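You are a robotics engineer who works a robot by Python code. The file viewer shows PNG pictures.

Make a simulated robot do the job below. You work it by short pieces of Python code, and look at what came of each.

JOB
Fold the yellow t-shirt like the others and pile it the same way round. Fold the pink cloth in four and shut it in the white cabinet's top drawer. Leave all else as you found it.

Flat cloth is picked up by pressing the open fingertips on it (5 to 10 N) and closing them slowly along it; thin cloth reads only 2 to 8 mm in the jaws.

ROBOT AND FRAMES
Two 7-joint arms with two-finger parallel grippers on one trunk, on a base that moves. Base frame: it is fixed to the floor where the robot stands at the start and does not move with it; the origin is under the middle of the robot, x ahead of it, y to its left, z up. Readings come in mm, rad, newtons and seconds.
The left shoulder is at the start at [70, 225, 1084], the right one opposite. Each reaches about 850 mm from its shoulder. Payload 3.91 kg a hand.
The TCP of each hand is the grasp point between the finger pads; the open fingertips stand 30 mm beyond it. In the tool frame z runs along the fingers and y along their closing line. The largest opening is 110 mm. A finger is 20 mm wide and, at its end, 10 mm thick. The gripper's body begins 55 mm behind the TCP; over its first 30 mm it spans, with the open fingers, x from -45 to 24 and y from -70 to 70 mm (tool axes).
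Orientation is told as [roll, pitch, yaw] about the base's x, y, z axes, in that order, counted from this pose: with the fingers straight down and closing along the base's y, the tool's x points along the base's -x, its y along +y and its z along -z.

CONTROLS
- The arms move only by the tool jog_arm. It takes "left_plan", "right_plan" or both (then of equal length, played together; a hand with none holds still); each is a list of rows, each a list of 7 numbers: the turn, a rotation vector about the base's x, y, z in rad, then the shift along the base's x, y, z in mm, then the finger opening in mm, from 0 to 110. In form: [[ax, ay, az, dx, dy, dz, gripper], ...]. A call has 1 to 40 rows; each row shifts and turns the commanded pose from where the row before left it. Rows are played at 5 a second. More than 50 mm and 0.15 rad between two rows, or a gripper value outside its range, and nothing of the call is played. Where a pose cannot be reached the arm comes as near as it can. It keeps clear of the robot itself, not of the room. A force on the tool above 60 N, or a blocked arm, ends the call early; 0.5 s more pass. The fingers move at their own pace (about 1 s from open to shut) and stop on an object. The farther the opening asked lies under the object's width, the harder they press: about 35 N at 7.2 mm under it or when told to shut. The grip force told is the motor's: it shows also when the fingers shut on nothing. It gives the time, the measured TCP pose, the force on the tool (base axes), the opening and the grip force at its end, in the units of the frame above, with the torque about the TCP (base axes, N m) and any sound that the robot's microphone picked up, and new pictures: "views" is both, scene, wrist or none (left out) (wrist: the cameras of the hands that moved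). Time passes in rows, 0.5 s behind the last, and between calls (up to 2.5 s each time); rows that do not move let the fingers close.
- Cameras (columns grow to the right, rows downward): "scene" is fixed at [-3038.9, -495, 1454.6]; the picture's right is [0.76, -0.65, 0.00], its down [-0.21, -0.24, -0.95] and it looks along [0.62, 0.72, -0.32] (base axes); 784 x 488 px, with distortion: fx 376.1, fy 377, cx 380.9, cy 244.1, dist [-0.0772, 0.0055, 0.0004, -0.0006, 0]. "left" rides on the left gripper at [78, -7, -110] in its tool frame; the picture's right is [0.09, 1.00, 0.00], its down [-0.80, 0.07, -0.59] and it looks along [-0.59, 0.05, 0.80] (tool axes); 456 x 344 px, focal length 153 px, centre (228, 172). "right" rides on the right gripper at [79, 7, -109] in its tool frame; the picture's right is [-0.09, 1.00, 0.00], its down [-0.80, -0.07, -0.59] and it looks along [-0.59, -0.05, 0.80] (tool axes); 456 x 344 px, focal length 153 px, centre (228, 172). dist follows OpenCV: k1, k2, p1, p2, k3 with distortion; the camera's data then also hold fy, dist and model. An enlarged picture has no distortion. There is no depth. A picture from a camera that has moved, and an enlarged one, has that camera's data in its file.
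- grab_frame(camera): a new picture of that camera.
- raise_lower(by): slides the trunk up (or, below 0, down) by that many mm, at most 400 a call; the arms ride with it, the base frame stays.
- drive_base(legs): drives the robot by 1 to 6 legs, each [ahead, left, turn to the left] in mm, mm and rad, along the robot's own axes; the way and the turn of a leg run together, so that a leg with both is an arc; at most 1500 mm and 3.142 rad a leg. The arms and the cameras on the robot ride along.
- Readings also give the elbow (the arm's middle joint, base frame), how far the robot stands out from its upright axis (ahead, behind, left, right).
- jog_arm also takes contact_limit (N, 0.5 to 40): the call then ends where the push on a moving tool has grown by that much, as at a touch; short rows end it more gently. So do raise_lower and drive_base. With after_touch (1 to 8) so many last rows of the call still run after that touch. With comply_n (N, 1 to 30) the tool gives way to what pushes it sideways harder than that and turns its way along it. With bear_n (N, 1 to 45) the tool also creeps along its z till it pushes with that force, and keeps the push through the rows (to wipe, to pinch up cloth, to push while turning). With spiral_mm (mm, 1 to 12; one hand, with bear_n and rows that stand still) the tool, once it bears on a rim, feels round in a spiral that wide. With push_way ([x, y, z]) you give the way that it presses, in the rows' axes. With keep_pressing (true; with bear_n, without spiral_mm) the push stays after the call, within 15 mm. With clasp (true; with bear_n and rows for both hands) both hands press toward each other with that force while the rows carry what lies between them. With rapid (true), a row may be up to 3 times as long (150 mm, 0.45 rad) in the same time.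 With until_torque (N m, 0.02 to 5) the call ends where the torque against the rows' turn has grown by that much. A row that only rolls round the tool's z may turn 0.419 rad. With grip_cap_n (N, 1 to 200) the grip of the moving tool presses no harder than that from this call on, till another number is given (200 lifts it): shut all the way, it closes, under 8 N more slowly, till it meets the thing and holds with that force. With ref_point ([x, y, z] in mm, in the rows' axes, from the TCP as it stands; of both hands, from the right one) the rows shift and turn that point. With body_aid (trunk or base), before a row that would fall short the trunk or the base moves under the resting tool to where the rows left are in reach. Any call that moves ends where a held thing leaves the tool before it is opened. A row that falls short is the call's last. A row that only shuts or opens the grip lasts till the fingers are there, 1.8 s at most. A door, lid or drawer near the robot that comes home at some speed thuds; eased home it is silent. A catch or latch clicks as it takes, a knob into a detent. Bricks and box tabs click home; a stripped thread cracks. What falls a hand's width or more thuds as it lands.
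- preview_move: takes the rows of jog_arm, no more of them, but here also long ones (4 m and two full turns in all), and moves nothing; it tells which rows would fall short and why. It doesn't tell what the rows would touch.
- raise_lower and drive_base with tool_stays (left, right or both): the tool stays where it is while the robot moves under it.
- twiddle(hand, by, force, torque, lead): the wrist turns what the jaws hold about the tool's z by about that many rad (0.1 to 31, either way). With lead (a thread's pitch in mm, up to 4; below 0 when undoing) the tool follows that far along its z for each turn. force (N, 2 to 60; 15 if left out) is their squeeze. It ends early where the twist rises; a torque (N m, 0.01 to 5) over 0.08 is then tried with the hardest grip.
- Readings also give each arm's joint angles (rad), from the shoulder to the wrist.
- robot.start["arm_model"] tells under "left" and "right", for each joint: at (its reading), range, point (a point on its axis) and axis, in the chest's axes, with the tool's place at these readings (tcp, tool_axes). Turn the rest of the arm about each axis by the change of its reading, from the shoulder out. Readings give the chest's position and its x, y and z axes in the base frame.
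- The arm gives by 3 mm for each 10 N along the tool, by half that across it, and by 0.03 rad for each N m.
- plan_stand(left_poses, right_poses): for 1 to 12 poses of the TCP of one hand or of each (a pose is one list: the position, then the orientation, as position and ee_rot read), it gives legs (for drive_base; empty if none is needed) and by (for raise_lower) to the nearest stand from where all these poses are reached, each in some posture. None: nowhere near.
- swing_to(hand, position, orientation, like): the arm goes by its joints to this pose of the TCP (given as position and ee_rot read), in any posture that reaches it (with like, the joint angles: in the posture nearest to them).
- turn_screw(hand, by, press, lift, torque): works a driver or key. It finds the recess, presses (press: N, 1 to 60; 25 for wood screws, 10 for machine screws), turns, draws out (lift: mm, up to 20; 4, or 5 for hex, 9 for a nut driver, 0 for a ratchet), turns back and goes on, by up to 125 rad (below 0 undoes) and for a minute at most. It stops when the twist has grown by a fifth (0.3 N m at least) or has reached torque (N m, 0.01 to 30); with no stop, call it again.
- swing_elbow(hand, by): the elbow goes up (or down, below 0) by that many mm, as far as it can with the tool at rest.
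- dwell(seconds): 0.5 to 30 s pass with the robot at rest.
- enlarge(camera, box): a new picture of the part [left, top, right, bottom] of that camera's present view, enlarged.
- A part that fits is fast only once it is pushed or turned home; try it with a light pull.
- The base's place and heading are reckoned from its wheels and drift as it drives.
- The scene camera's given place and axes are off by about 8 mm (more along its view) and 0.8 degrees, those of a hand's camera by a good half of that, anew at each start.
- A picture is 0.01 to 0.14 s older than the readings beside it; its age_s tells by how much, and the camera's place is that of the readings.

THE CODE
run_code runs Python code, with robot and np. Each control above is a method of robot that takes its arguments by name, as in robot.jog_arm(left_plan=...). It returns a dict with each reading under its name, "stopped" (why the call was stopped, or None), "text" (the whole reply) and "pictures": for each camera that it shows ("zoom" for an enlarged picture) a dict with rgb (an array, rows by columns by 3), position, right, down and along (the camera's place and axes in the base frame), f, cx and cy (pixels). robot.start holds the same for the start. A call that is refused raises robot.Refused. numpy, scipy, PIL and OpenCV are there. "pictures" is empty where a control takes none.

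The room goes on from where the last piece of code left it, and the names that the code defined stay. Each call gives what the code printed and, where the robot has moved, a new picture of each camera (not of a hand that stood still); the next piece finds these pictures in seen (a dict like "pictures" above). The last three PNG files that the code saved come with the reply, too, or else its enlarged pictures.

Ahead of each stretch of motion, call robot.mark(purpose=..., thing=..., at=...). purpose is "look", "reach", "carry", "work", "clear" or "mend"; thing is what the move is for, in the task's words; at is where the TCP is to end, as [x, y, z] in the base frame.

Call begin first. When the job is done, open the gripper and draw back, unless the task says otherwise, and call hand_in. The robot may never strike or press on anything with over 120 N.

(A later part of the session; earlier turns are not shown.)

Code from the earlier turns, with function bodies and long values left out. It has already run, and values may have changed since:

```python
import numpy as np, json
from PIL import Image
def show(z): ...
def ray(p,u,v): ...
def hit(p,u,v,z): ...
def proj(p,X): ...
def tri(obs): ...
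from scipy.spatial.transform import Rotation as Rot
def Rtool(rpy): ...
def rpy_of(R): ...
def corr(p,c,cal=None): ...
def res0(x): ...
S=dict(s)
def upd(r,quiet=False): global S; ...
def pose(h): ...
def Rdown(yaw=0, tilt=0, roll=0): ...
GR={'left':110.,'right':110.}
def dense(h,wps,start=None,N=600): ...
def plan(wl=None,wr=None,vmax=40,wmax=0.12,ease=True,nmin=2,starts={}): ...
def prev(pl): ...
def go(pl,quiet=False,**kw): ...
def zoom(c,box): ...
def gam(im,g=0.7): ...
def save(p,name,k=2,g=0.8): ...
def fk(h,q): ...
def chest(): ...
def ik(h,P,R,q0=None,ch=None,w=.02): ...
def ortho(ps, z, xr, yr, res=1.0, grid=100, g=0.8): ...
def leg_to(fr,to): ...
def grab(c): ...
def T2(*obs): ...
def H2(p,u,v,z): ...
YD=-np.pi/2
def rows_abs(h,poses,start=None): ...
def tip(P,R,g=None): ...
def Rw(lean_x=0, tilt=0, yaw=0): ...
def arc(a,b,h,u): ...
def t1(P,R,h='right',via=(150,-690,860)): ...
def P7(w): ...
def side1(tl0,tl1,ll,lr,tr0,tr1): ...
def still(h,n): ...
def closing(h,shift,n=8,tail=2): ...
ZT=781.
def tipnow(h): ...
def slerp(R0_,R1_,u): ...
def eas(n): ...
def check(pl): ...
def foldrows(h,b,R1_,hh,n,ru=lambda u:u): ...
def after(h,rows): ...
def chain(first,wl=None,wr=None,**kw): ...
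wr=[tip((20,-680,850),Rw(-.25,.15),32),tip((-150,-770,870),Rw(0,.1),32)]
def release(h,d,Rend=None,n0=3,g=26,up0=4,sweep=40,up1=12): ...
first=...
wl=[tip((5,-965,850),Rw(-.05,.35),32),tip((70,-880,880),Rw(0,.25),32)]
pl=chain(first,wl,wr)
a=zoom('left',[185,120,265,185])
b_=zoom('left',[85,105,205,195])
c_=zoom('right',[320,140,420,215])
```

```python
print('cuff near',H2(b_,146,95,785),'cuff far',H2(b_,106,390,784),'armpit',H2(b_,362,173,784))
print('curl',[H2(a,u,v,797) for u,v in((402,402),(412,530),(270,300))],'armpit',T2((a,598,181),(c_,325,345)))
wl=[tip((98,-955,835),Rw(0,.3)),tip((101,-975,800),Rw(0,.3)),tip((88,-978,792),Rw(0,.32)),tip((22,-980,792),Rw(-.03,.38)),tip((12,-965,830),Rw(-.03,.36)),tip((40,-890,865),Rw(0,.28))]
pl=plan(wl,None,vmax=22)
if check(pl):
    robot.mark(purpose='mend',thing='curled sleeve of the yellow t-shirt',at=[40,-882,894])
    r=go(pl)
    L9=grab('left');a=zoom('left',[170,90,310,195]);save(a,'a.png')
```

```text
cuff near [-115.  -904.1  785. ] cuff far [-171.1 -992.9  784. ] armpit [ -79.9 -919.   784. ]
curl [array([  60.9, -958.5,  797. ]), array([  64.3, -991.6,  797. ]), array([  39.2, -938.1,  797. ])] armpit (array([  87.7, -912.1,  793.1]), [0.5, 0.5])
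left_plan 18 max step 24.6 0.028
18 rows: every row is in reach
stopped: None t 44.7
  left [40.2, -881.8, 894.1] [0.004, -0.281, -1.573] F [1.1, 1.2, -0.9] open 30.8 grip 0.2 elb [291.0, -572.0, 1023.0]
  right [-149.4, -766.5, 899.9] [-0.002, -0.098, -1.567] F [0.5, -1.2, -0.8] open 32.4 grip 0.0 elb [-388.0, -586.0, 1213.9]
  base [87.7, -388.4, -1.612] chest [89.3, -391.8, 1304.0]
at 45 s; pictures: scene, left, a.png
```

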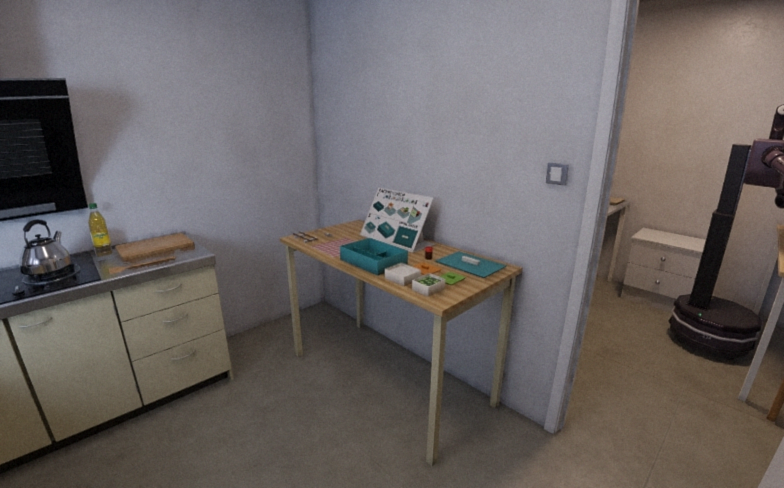

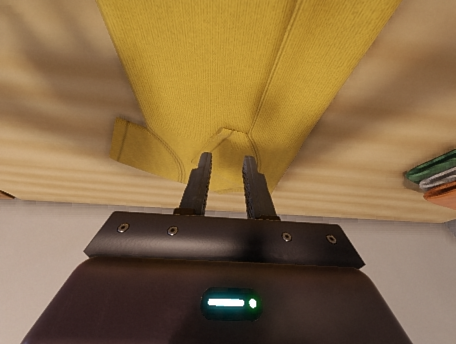

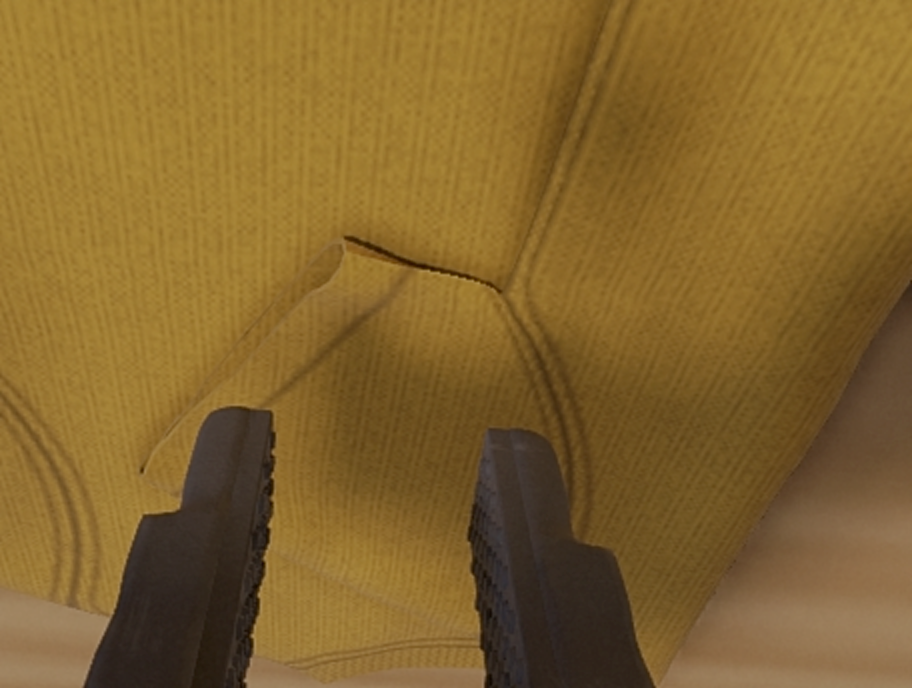

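```python
L9a=zoom('left',[70,0,400,248])
Image.fromarray(ortho([L9,L9a,a],786,(-220,230),(-1150,-750),.5,grid=50)).save('a.png')
print('sleeve tip',H2(a,142,470,787))
def side2(tr0,tr1,lr,ll,tl0,tl1):
    Rp=[tip((-145,-900,845),Rw(0,.1)),tip((-138,-985,800),Rw(0,tr0)),tip((-138,-985,778),Rw(0,tr0))]
    Lp=[tip((-20,-760,840),Rw(0,.15)),tip((-59,-670,800),Rw(0,tl0)),tip((-59,-670,778),Rw(0,tl0))]
    for u in np.linspace(0,1,9)[1:]:
        Rp.append(tip(arc((-126,-985,782),(116,-985,798),92,u),Rw(lr*u,tr0+(tr1-tr0)*min(1,u*1.3))))
        Lp.append(tip(arc((-47,-670,782),(35,-670,797),28,u),Rw(ll*u,tl0+(tl1-tl0)*u)))
    Rp.append(tip((175,-985,800),Rw(lr*.3,tr1)));Lp.append(tip((75,-670,815),Rw(ll,tl1)))
    return dict(left_plan=rows_abs('left',Lp),right_plan=rows_abs('right',Rp))
for a_ in ((.03,.4,.3,.5,.08,.2),(.03,.4,.3,.4,.15,.3),(.03,.4,.2,.3,.2,.25)):
    print(a_);prev(side2(*a_))
```

```text
sleeve tip [ -19.6 -984.7  787. ]
(0.03, 0.4, 0.3, 0.5, 0.08, 0.2)
12 rows: right hand would fall short: row 11 (row 11: the arm would meet the robot's body; short by 18.0 mm and 0.017 rad; the last pose is in reach with the trunk moved by -50.0 mm; with body_aid the robot looks for a place from which the rows are in reach)
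(0.03, 0.4, 0.3, 0.4, 0.15, 0.3)
12 rows: right hand would fall short: row 11 (row 11: the arm would meet the robot's body; short by 18.0 mm and 0.017 rad; the last pose is in reach with the trunk moved by -50.0 mm; with body_aid the robot looks for a place from which the rows are in reach)
(0.03, 0.4, 0.2, 0.3, 0.2, 0.25)
12 rows: right hand would fall short: row 12 (row 12: the arm would meet the robot's body; short by 9.0 mm and 0.017 rad; the last pose is in reach with the trunk moved by -100.0 mm; with body_aid the robot looks for a place from which the rows are in reach)
at 45 s; pictures: scene, a.png
```

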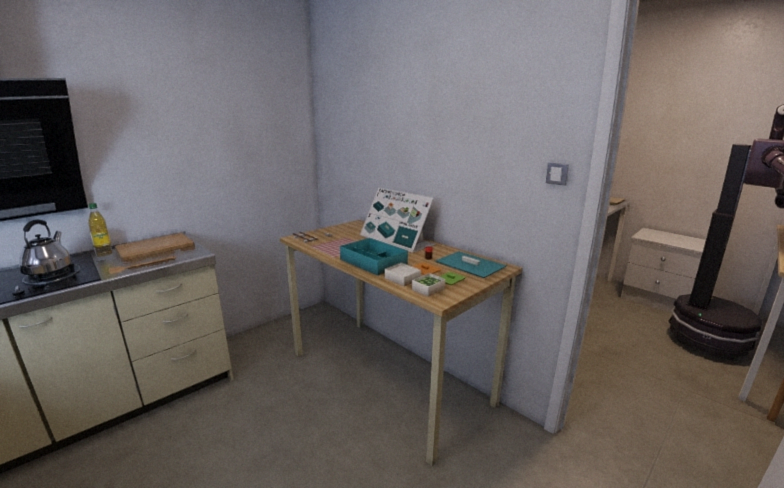

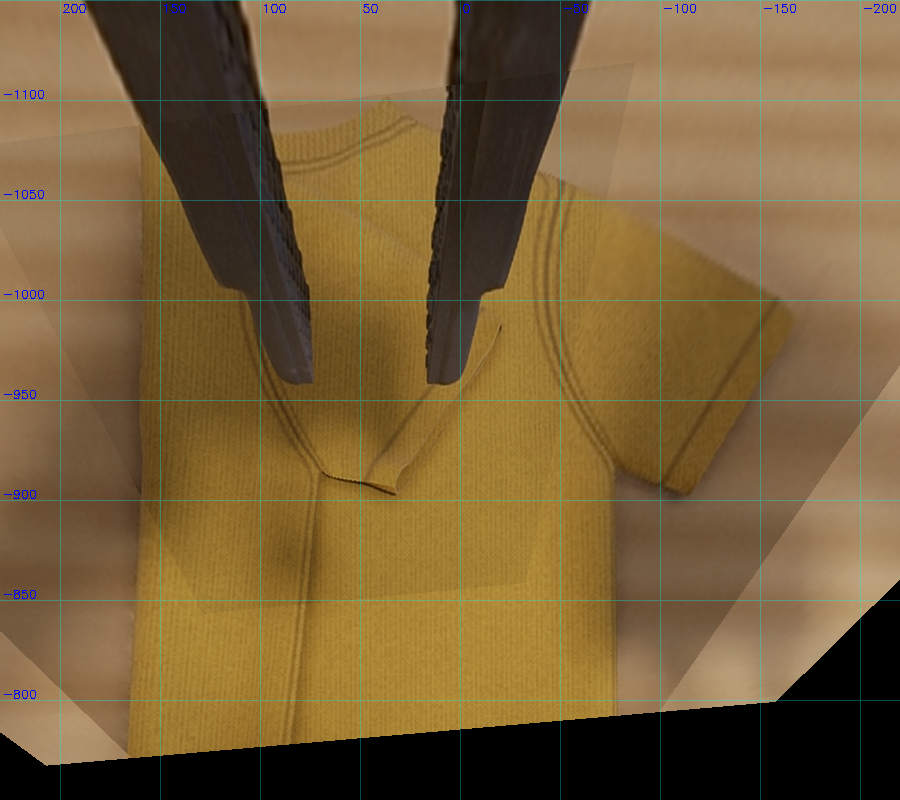

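```python
def side2(tr0,tr1,lr,ll,tl0,tl1,dy=0,dx=0):
    o=np.array([-dx,dy,0.])
    Rp=[tip(o+(-145,-900,845),Rw(0,.1)),tip(o+(-149,-990,800),Rw(0,tr0)),tip(o+(-149,-990,778),Rw(0,tr0))]
    Lp=[tip(o+(-20,-760,840),Rw(0,.15)),tip(o+(-59,-670,800),Rw(0,tl0)),tip(o+(-59,-670,778),Rw(0,tl0))]
    for u in np.linspace(0,1,9)[1:]:
        Rp.append(tip(o+arc((-137,-990,782),(116,-990,798),92,u),Rw(lr*u,tr0+(tr1-tr0)*min(1,u*1.3))))
        Lp.append(tip(o+arc((-47,-670,782),(35,-670,797),28,u),Rw(ll*u,tl0+(tl1-tl0)*u)))
    Rp.append(tip(o+(160,-990,800),Rw(lr*.7,tr1)));Lp.append(tip(o+(75,-670,815),Rw(ll,tl1)))
    return dict(left_plan=rows_abs('left',Lp),right_plan=rows_abs('right',Rp))
for a_ in ((.03,.4,.45,.5,.08,.2,60),(.03,.3,.45,.5,.05,.1,60),(.03,.4,.4,.5,.08,.2,45)):
    print(a_);prev(side2(*a_))
def Rx(lean,yaw,out=0):
    # closing along y; lean>0: wrist toward the robot; out: wrist toward +x
    return Rot.from_euler('x',-lean).as_matrix()@Rot.from_euler('y',out).as_matrix()@Rdown(YD+yaw,0)
def half(dy,lean,yl,yr,hh=150,out=0.):
    o=np.array([0,dy,0.])
    Lp=[tip(o+(160,-930,850),Rx(.15,yl/2)),tip(o+(147,-1060,784),Rx(0,yl,out))];Rp=[tip(o+(-80,-930,850),Rx(.15,yr/2)),tip(o+(4,-1055,784),Rx(0,yr,-out))]
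    for u in np.linspace(0,1,9)[1:]:
        Lp.append(tip(o+arc((147,-1046,784),(150,-705,805),hh,u),Rx(lean*u,yl,out)));Rp.append(tip(o+arc((4,-1041,784),(7,-710,805),hh,u),Rx(lean*u,yr,-out)))
    Lp.append(tip(o+(150,-660,815),Rx(lean*.7,yl,out)));Rp.append(tip(o+(7,-665,815),Rx(lean*.7,yr,-out)))
    return dict(left_plan=rows_abs('left',Lp),right_plan=rows_abs('right',Rp))
for a_ in ((60,.4,-np.pi/2,np.pi/2),(60,.4,-np.pi/2,np.pi/2,150,.15),(45,.5,-np.pi/2,np.pi/2,150,.15)):
    print(a_);prev(half(*a_))
save(zoom('scene',[720,80,784,240]),'a.png',1)
```

```text
(0.03, 0.4, 0.45, 0.5, 0.08, 0.2, 60)
12 rows: right hand would fall short: row 11 (row 11: the arm would meet the robot's body; short by 30.0 mm and 0.052 rad; the last pose is in reach with the trunk moved by -250.0 mm; with body_aid the robot looks for a place from which the rows are in reach)
(0.03, 0.3, 0.45, 0.5, 0.05, 0.1, 60)
12 rows: right hand would fall short: row 10, 11, 12 (row 10: the arm would meet the robot's body; short by 10.0 mm and 0.017 rad; the last pose is in reach with the trunk moved by -200.0 mm; with body_aid the robot looks for a place from which the rows are in reach)
(0.03, 0.4, 0.4, 0.5, 0.08, 0.2, 45)
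12 rows: right hand would fall short: row 11 (row 11: the arm would meet the robot's body; short by 22.0 mm and 0.035 rad; the last pose is in reach with the trunk moved by -250.0 mm; with body_aid the robot looks for a place from which the rows are in reach)
(60, 0.4, -1.5707963267948966, 1.5707963267948966)
11 rows: every row is in reach
(60, 0.4, -1.5707963267948966, 1.5707963267948966, 150, 0.15)
11 rows: left hand would fall short: row 4 (row 4: the arm would meet the robot's body; short by 53.0 mm and 0.035 rad; another posture of the arm reaches the last pose; with body_aid the robot looks for a place from which the rows are in reach)
(45, 0.5, -1.5707963267948966, 1.5707963267948966, 150, 0.15)
11 rows: left hand would fall short: row 4, 5, 6, 7, 8, 9, 10, 11 (row 4: the arm would meet the robot's body; short by 32.0 mm and 0.035 rad; another posture of the arm reaches the last pose; with body_aid the robot looks for a place from which the rows are in reach)
at 45 s; pictures: scene, a.png
```

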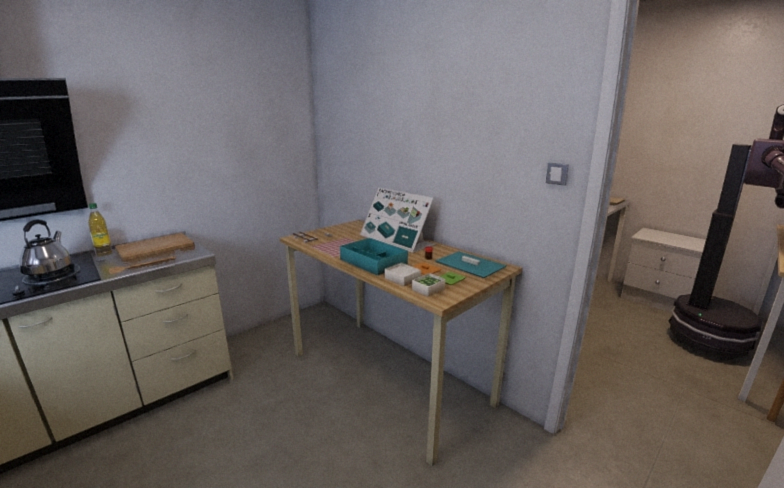

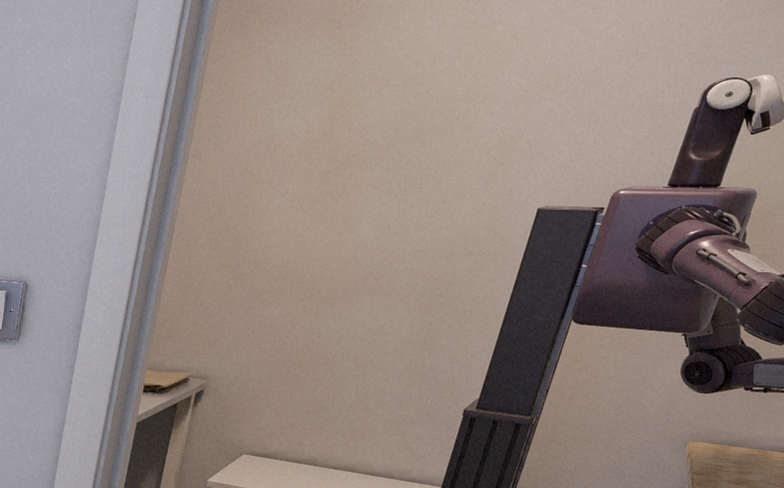

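```python
for a_ in ((.03,.4,.3,.5,.08,.2,60,0),(.03,.45,.4,.5,.1,.2,60,25),(.03,.55,.4,.5,.1,.2,60,15),(.03,.5,.3,.5,.08,.2,0,0)):
    print(a_);prev(side2(*a_))
for a_ in ((65,.5,-np.pi/2,np.pi/2),(65,.6,-np.pi/2,np.pi/2),(50,.55,-np.pi/2,np.pi/2,170)):
    print(a_);prev(half(*a_))
```

```text
(0.03, 0.4, 0.3, 0.5, 0.08, 0.2, 60, 0)
12 rows: every row is in reach
(0.03, 0.45, 0.4, 0.5, 0.1, 0.2, 60, 25)
12 rows: every row is in reach
(0.03, 0.55, 0.4, 0.5, 0.1, 0.2, 60, 15)
12 rows: every row is in reach
(0.03, 0.5, 0.3, 0.5, 0.08, 0.2, 0, 0)
12 rows: right hand would fall short: row 12 (row 12: the arm would meet the robot's body; short by 21.0 mm and 0.052 rad; the last pose is in reach with the trunk moved by -100.0 mm; with body_aid the robot looks for a place from which the rows are in reach)
(65, 0.5, -1.5707963267948966, 1.5707963267948966)
11 rows: every row is in reach
(65, 0.6, -1.5707963267948966, 1.5707963267948966)
11 rows: right hand would fall short: row 9, 10, 11 (row 9: the arm would meet the robot's body; short by 31.0 mm and 0.035 rad; another posture of the arm reaches the last pose; with body_aid the robot looks for a place from which the rows are in reach)
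(50, 0.55, -1.5707963267948966, 1.5707963267948966, 170)
11 rows: right hand would fall short: row 2 (row 2: joint 3 at its end (1 is at the shoulder); short by 10.0 mm and 0.052 rad; another posture of the arm reaches the last pose; with body_aid the robot looks for a place from which the rows are in reach)
at 45 s; pictures: scene
```

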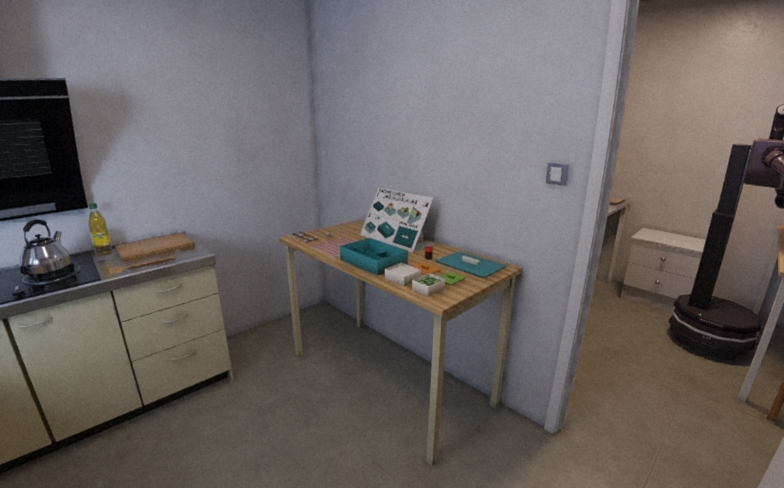

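```python
robot.mark(purpose='reach',thing='yellow t-shirt, second sleeve and hem corner',at=[-149,-990,826])
b=S['robot x, y, heading']
r=upd(robot.drive_base(legs=[leg_to(b,(103,-451,b[2]))]))
wl=[tip((0,-790,845),Rw(0,.18),31),tip((-55,-682,812),Rw(0,.11),31),tip((-58,-671,795),Rw(0,.1),31)]
wr=[tip((-150,-900,850),Rw(0,.1),30),tip((-149,-982,812),Rw(0,.04),30),tip((-148,-990,795),Rw(0,.03),30)]
pl=plan(wl,wr,vmax=38)
if check(pl):
    r=go(pl)
    L10=grab('left');R10=grab('right');L10a=zoom('left',[128,70,328,220]);R10a=zoom('right',[128,40,328,190]);
    Image.fromarray(np.hstack([ortho([L10,L10a],784,(-120,220),(-800,-600),.5,grid=20),ortho([R10,R10a],784,(-220,0),(-1060,-860),.5,grid=20)])).save('a.png')
    save(R10a,'b.png')
```

```text
stopped: None t 46.3
  left [54.7, -942.9, 894.1] [0.004, -0.279, -1.573] F [2.3, -0.2, -0.7] open 30.8 grip 0.1 elb [306.0, -633.0, 1023.0]
  right [-134.7, -827.7, 900.0] [-0.002, -0.098, -1.567] F [0.2, -2.0, -1.3] open 32.4 grip 0.1 elb [-373.0, -647.0, 1214.0]
  base [106.2, -447.4, -1.611] chest [104.0, -453.6, 1304.0]
left_plan 10 max step 41.1 0.022
right_plan 10 max step 30.4 0.021
10 rows: every row is in reach
stopped: None t 48.8
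  left [-58.4, -666.9, 825.4] [0.0, -0.103, -1.567] F [0.1, -0.1, -0.8] open 30.8 grip 0.0 elb [293.0, -569.0, 1008.0]
  right [-148.5, -988.9, 825.2] [0.002, -0.033, -1.569] F [2.1, -0.2, -0.1] open 29.6 grip 0.1 elb [-275.0, -736.0, 1181.0]
  base [106.1, -447.3, -1.611] chest [103.6, -452.5, 1304.0]
at 49 s; pictures: scene, right, left, a.png, b.png
```

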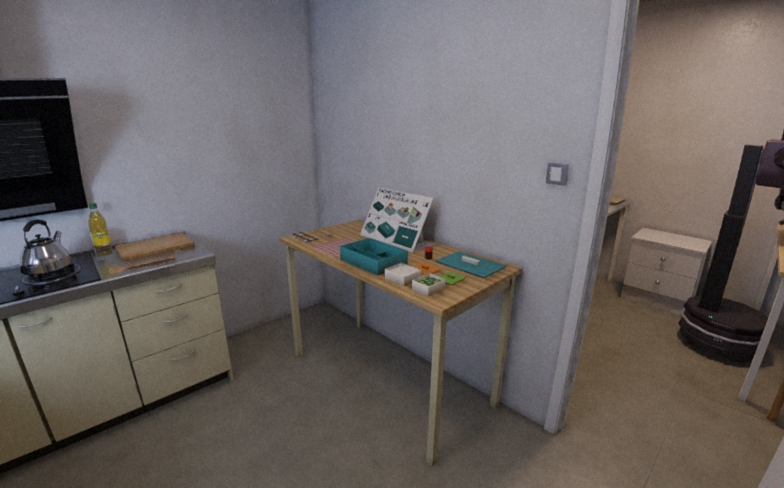

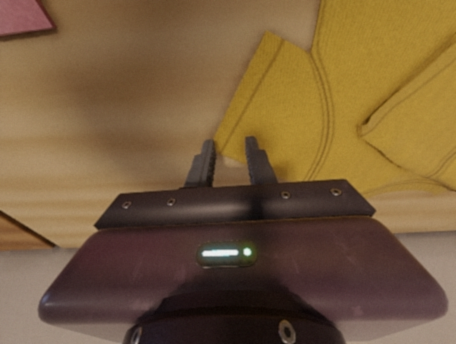

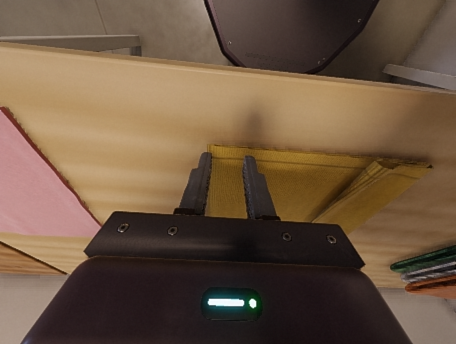

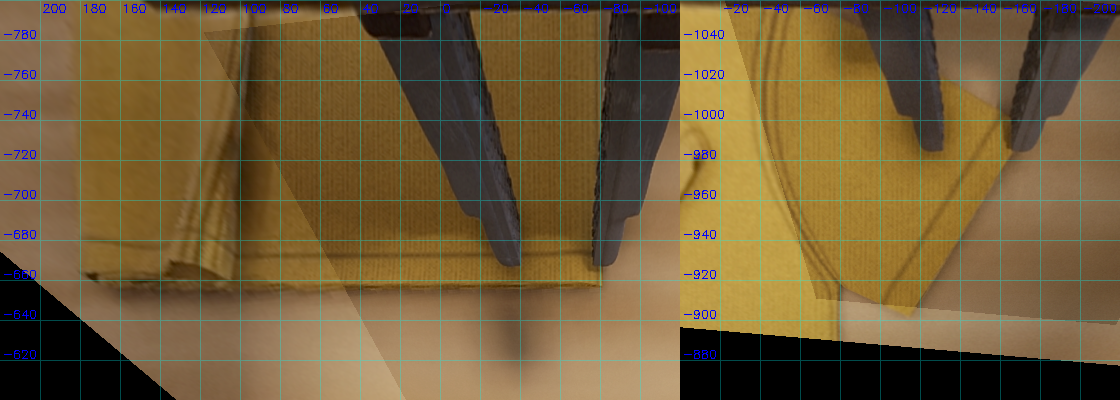

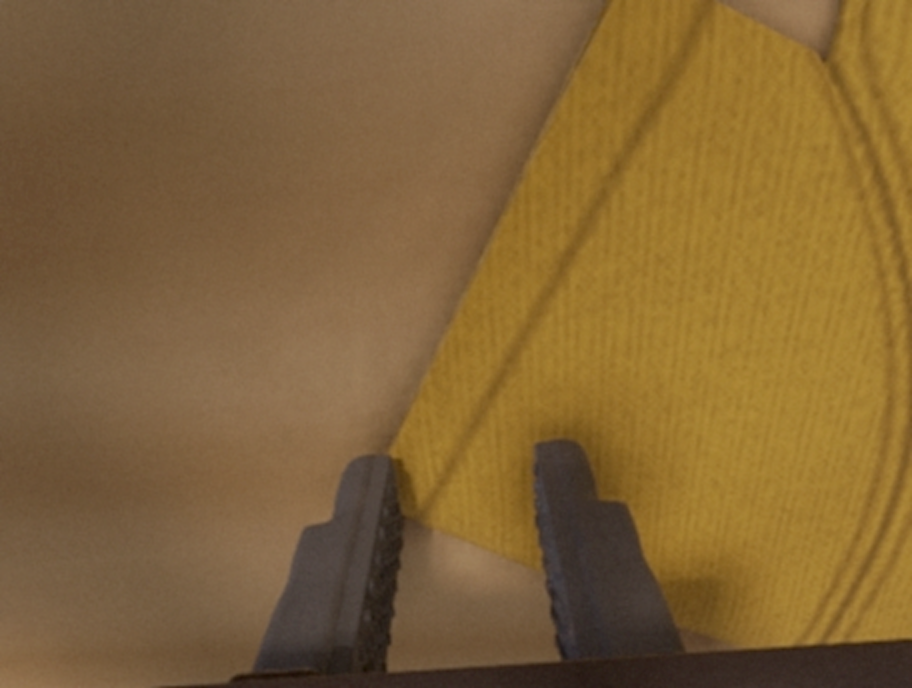

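```python
hz=zoom('left',[320,140,450,235]);save(hz,'c.png')
r=go(dict(left_plan=still('left',8),right_plan=still('right',8)),bear_n=7)
if min(S['left_contact_force'][2],S['right_contact_force'][2])>4:
    r=go(dict(left_plan=closing('left',(13,0,0)),right_plan=closing('right',(13,0,0))),bear_n=7)
L6=zoom('left',[128,70,328,220]);R6=zoom('right',[128,60,328,210]);save(L6,'a.png');save(R6,'b.png')
print(tipnow('left'),tipnow('right'))
```

```text
stopped: None t 50.5
  left [-58.4, -668.9, 813.2] [0.0, -0.103, -1.569] F [0.9, 0.3, 8.2] open 31.2 grip 0.6 elb [291.0, -566.0, 1008.0]
  right [-148.4, -989.1, 812.5] [0.0, -0.035, -1.569] F [1.4, 0.6, 7.9] open 29.6 grip 0.3 elb [-269.0, -736.9, 1175.0]
  base [106.2, -447.3, -1.611] chest [104.6, -450.4, 1304.1]
stopped: None t 52.9
  left [-47.0, -669.3, 813.3] [-0.009, -0.098, -1.571] F [-2.7, 0.0, 6.8] open 5.1 grip 7.1 elb [303.0, -562.0, 1007.0]
  right [-135.9, -989.8, 812.5] [0.0, -0.037, -1.571] F [-0.9, -0.2, 7.8] open 3.1 grip 6.1 elb [-263.0, -740.0, 1174.0]
  base [106.1, -447.3, -1.611] chest [103.7, -451.0, 1304.1]
[ -47.3 -672.2  783.4] [-135.9 -990.9  782.5]
at 53 s; pictures: scene, right, left, c.png, a.png, b.png
```

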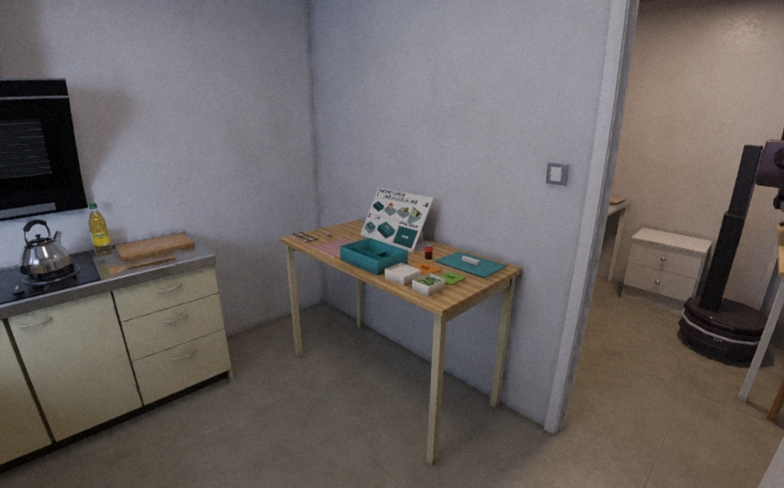

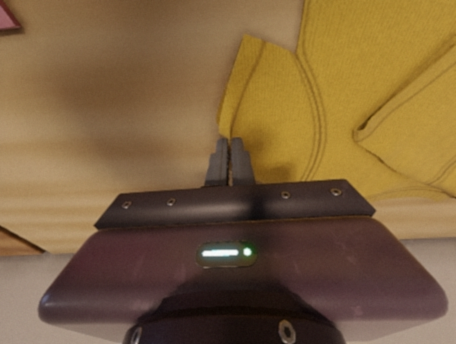

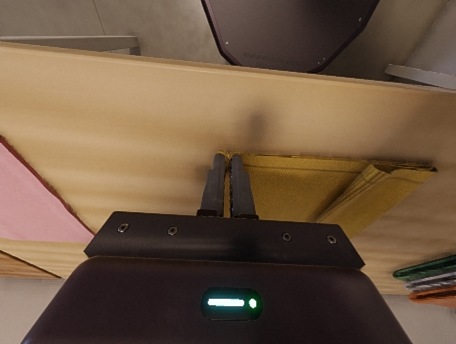

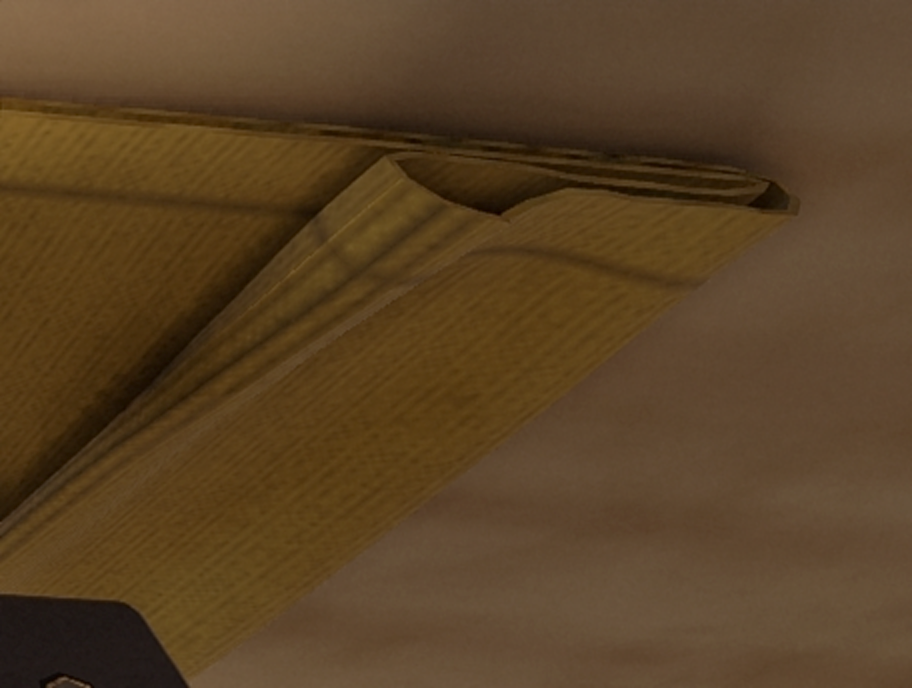

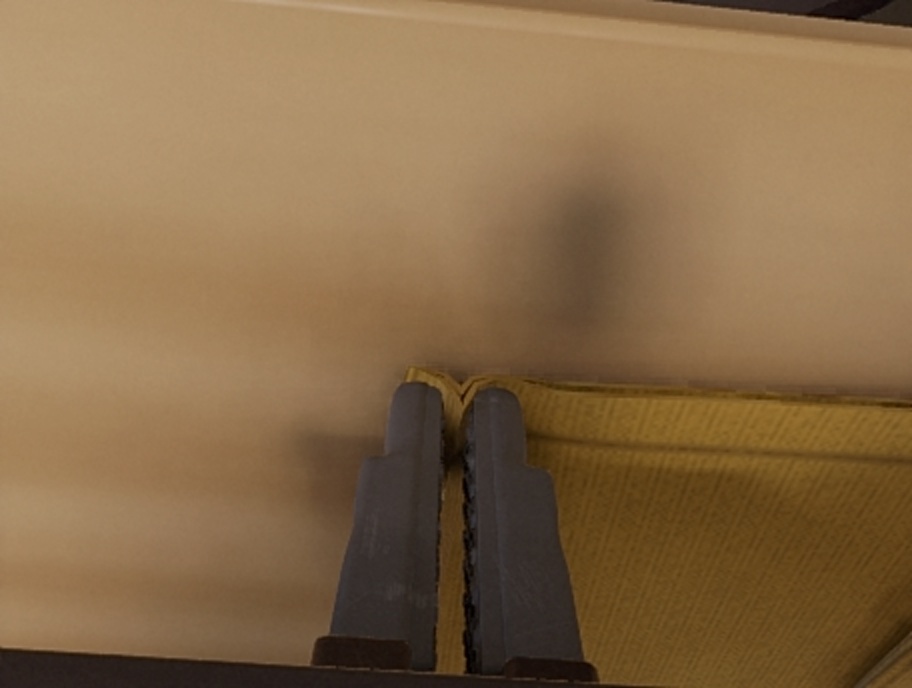

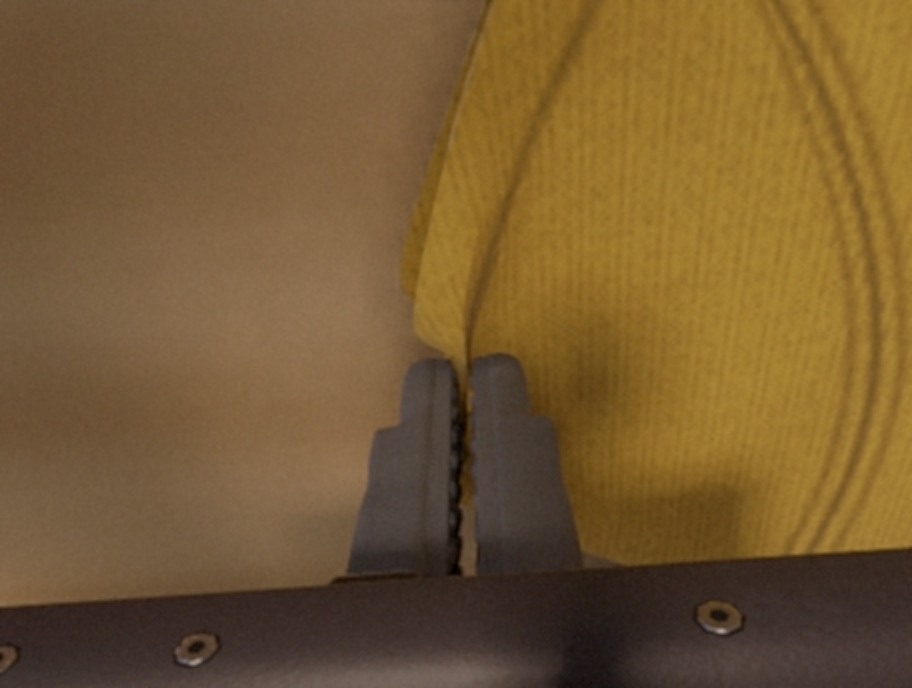

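```python
n=15
pl=dict(right_plan=foldrows('right',(116,-991,ZT+21),Rw(.4,.45),92,n,lambda u:min(1,u*1.15)),left_plan=foldrows('left',(35,-672,ZT+17),Rw(.5,.2),28,n))
if check(pl):
    robot.mark(purpose='work',thing='yellow t-shirt, fold the second side in',at=[127,-978,824])
    r=go(pl)
    L7=grab('left');R7=grab('right');L7a=zoom('left',[150,110,290,215]);R7a=zoom('right',[100,30,320,195])
    Image.fromarray(np.hstack([ortho([L7,L7a],787,(-100,250),(-1150,-620),.8,grid=50),ortho([R7,R7a],790,(-100,250),(-1150,-620),.8,grid=50)])).save('a.png')
    save(R7a,'b.png');save(L7a,'c.png')
    print(tipnow('left'),tipnow('right'))
```

```text
right_plan 15 max step 30.8 0.05
left_plan 15 max step 11.0 0.038
15 rows: every row is in reach
stopped: None t 56.9
  left [50.6, -666.2, 820.3] [-0.497, -0.175, -1.473] F [0.7, 0.8, 1.2] open 5.1 grip 6.8 elb [426.0, -418.0, 1042.0]
  right [126.4, -977.5, 824.1] [-0.44, -0.407, -1.384] F [0.3, 0.3, -0.6] open 2.7 grip 5.5 elb [-35.0, -761.0, 1166.0]
  base [106.1, -447.3, -1.611] chest [106.7, -451.8, 1303.5]
[  36.8 -672.2  794.3] [ 115.8 -990.4  799.2]
at 57 s; pictures: scene, right, left, a.png, b.png, c.png
```

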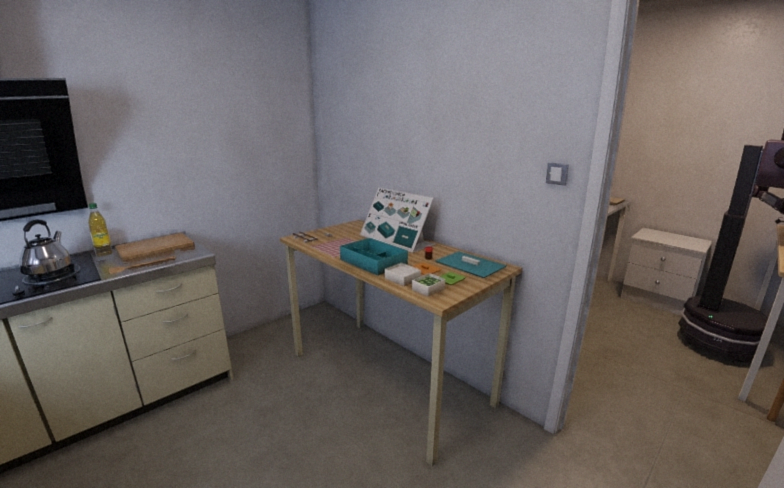

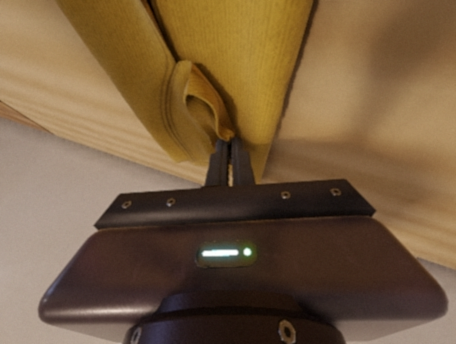

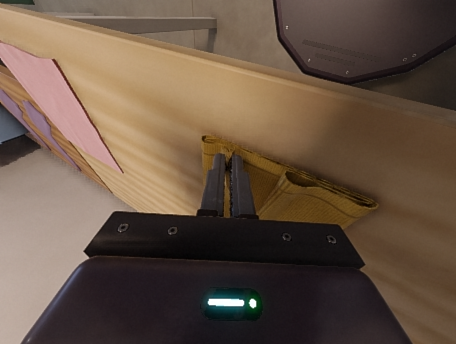

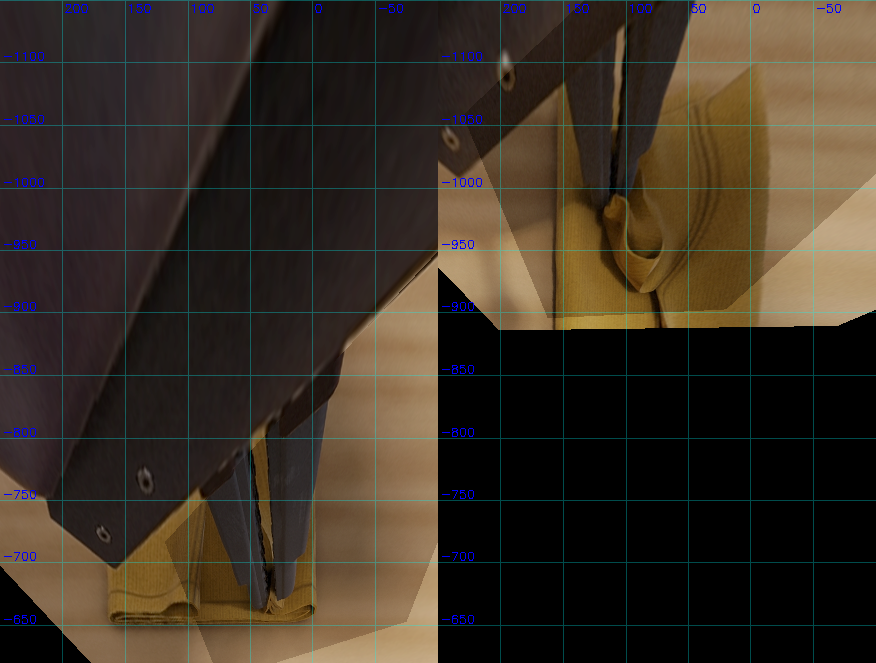

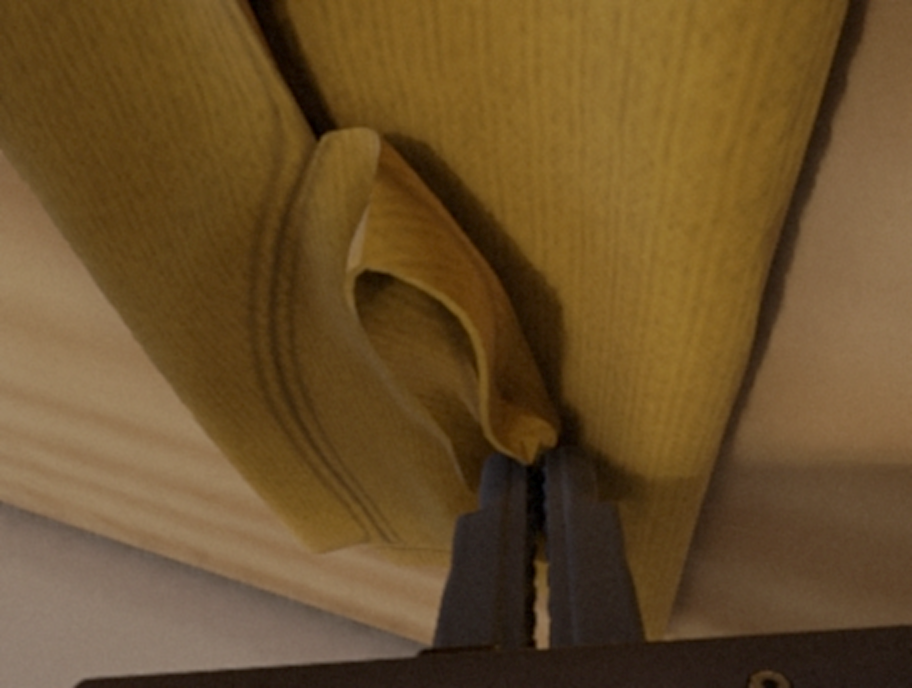

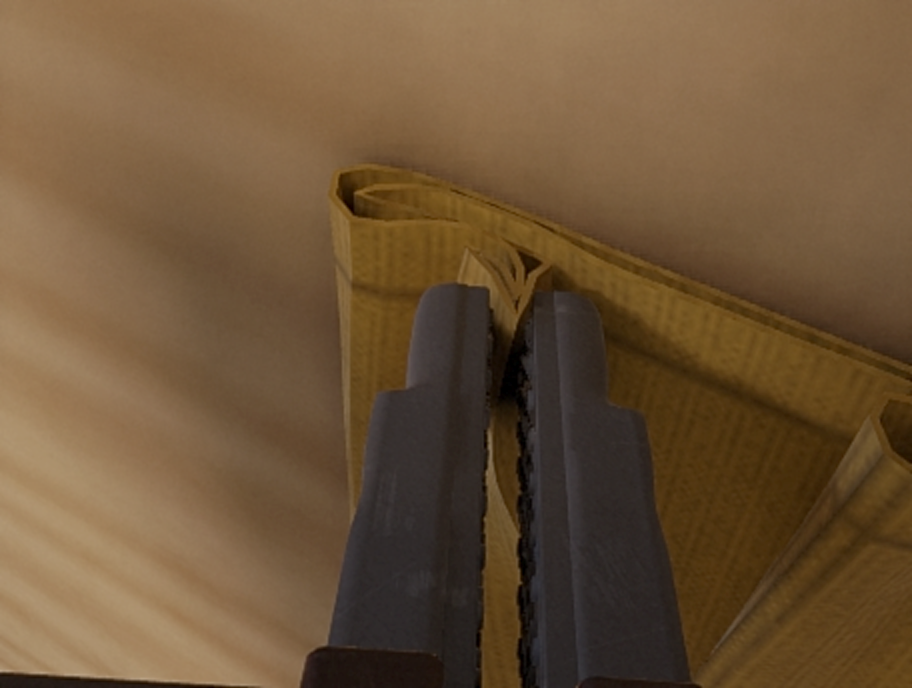

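```python
def rel2(h,d,Rmid,Rend,g,z1,z2,sweep,z3):
    d=np.array(d,float);a=tipnow(h);Ra=pose(h)[1];P=[]
    for i,f in enumerate((.3,.7,1)):
        q=a.copy();q[2]+=(z1-a[2])*f;P.append(tip(q,slerp(Ra,Rmid,f),g*min(1,(i+1)/2)))
    for f in (.15,.4,.65,.88):
        q=a+d*sweep*f;q[2]=z1+(z2-z1)*min(1,f*1.5);P.append(tip(q,slerp(Rmid,Rend,min(1,f*1.3)),g))
    q=a+d*sweep;q[2]=z3;P.append(tip(q,Rend,g))
    return rows_abs(h,P)
first=dict(right_plan=rel2('right',(1,0,0),Rw(.15,.42),Rw(0,.4),28,803,801,46,810),left_plan=rel2('left',(1,0,0),Rw(.3,.2),Rw(.05,.15),22,798,796,33,806))
wl=[tip((100,-685,850),Rw(0,.15,-.1),32),tip((190,-800,875),Rw(0,.2,-.55),32)]
wr=[tip((140,-975,850),Rw(0,.35,.1),32),tip((-25,-915,875),Rw(0,.25,.6),32)]
pl=chain(first,wl,wr)
if check(pl):
    robot.mark(purpose='clear',thing='yellow t-shirt, second side',at=[-30,-910,904])
    r=go(pl)
    L8=grab('left');R8=grab('right');L8a=zoom('left',[60,0,356,222]);R8a=zoom('right',[150,0,420,200])
    Image.fromarray(np.hstack([ortho([L8,L8a],790,(-100,250),(-1150,-620),.7,grid=50),ortho([R8,R8a],790,(-100,250),(-1150,-620),.7,grid=50)])).save('a.png')
    save(L8a,'b.png');save(R8a,'c.png')
```

```text
right_plan 16 max step 41.7 0.114
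left_plan 16 max step 33.8 0.101
16 rows: every row is in reach
stopped: None t 61.3
  left [192.9, -795.1, 904.1] [-0.005, -0.201, -2.117] F [-0.7, -1.0, -1.3] open 32.0 grip 0.0 elb [387.0, -459.0, 1018.0]
  right [-29.3, -909.5, 903.7] [0.002, -0.248, -0.976] F [1.0, -0.7, -1.4] open 32.0 grip 0.1 elb [-316.0, -725.0, 1226.0]
  base [106.1, -447.3, -1.611] chest [105.1, -452.1, 1304.4]
at 61 s; pictures: scene, right, left, a.png, b.png, c.png
```

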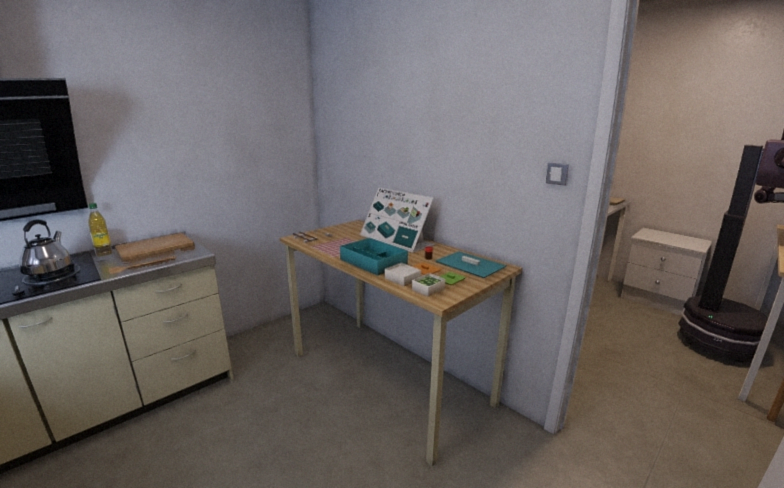

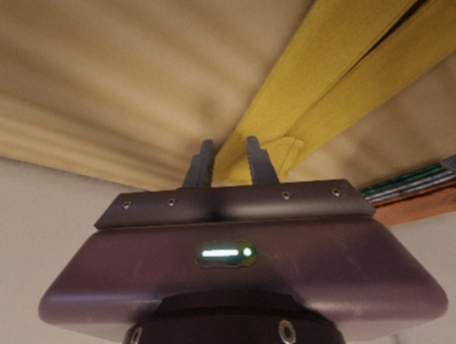

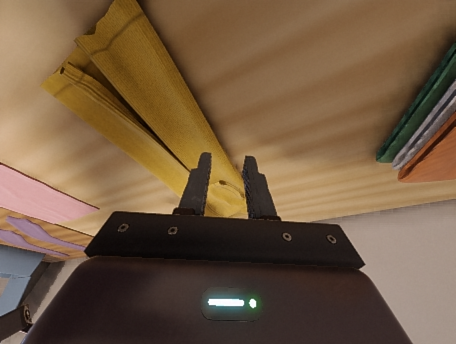

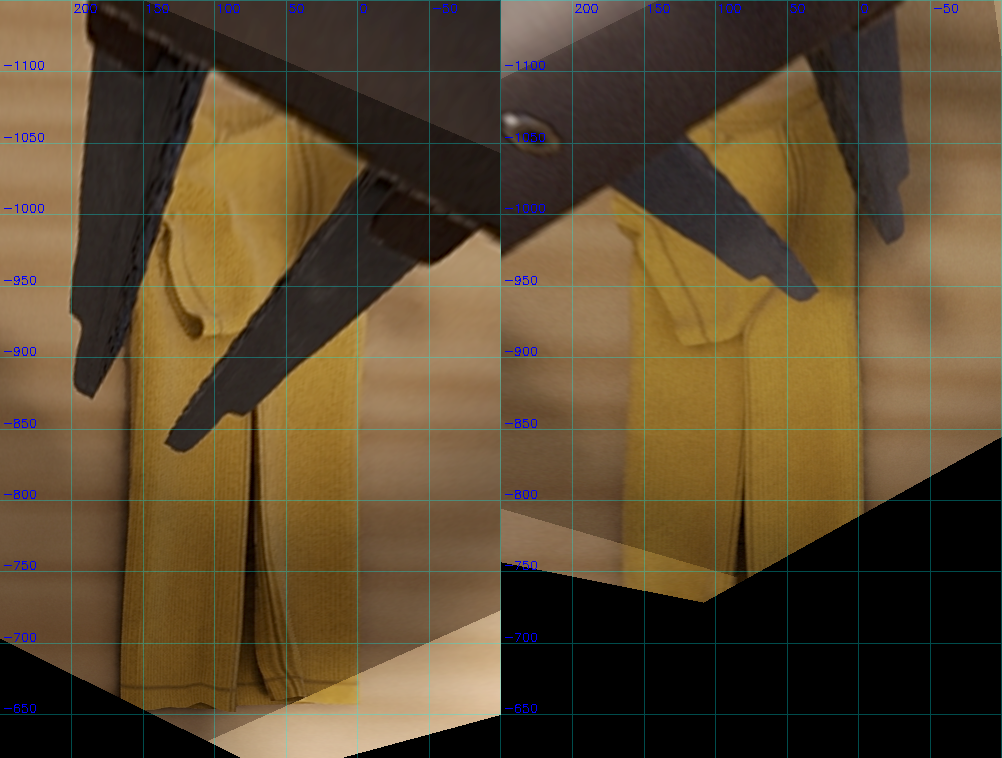

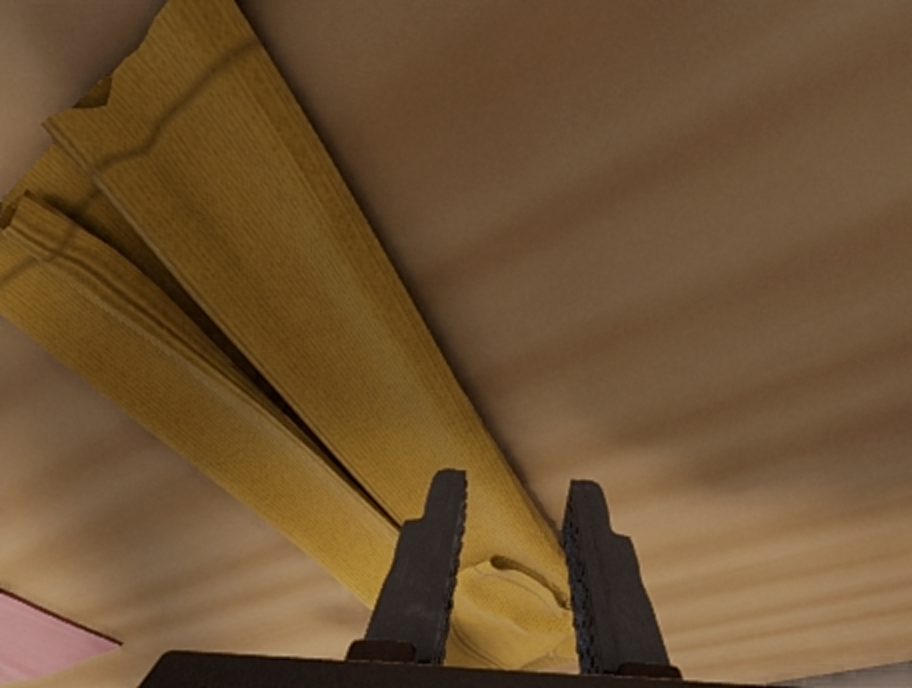

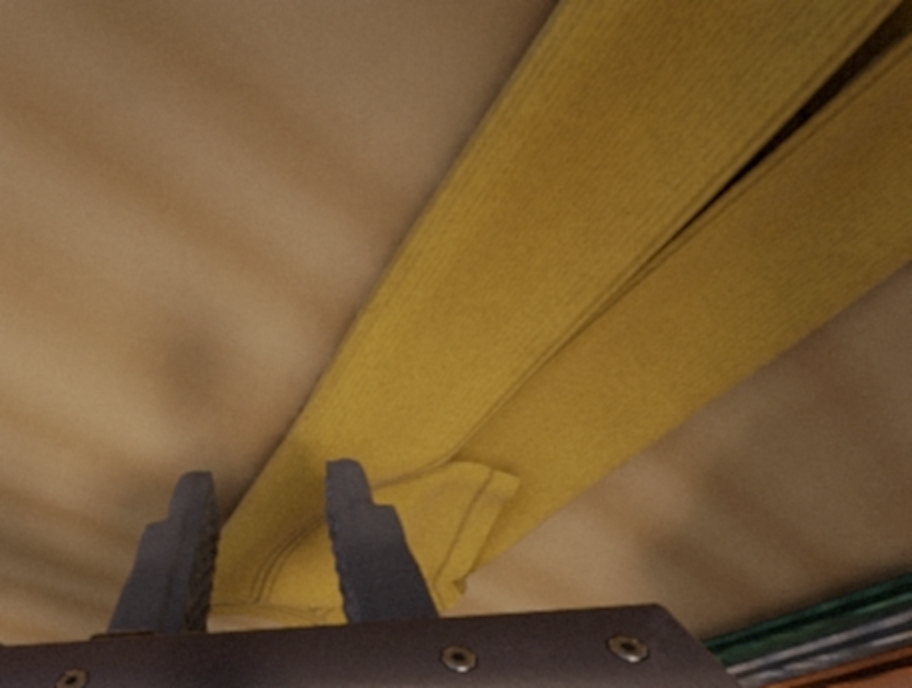

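```python
wl=[tip((185,-940,860),Rw(0,.1,-1.1),38),tip((153,-1050,822),Rx(0.02,-np.pi/2+.06),38),tip((150,-1064,803),Rx(0,-np.pi/2),38)]
wr=[tip((-20,-985,860),Rw(0,.1,1.15),38),tip((4,-1045,822),Rx(0.02,np.pi/2-.06),38),tip((7,-1055,803),Rx(0,np.pi/2),38)]
pl=plan(wl,wr,vmax=36,wmax=.13)
if check(pl):
    robot.mark(purpose='reach',thing='yellow t-shirt, shoulder corners',at=[150,-1064,815])
    r=go(pl)
    L10=grab('left');R10=grab('right');L10a=zoom('left',[128,70,328,220]);R10a=zoom('right',[128,50,328,200]);
    Image.fromarray(np.hstack([ortho([L10,L10a],788,(-40,200),(-1130,-900),.45,grid=20),ortho([R10,R10a],788,(-40,200),(-1130,-900),.45,grid=20)])).save('a.png')
    save(L10a,'b.png');save(R10a,'c.png')
```

```text
left_plan 10 max step 39.3 0.139
right_plan 10 max step 25.0 0.136
10 rows: every row is in reach
stopped: None t 64.4
  left [151.8, -1063.3, 832.0] [0.0, -0.005, 3.14] F [0.9, 1.2, -1.7] open 37.1 grip 0.0 elb [267.0, -721.0, 1082.0]
  right [8.8, -1058.1, 832.3] [0.0, 0.003, 0.004] F [0.9, 0.0, 0.0] open 36.7 grip 0.1 elb [-53.0, -784.0, 1204.0]
  base [106.1, -447.3, -1.611] chest [105.7, -454.9, 1303.5]
at 64 s; pictures: scene, right, left, a.png, b.png, c.png
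```

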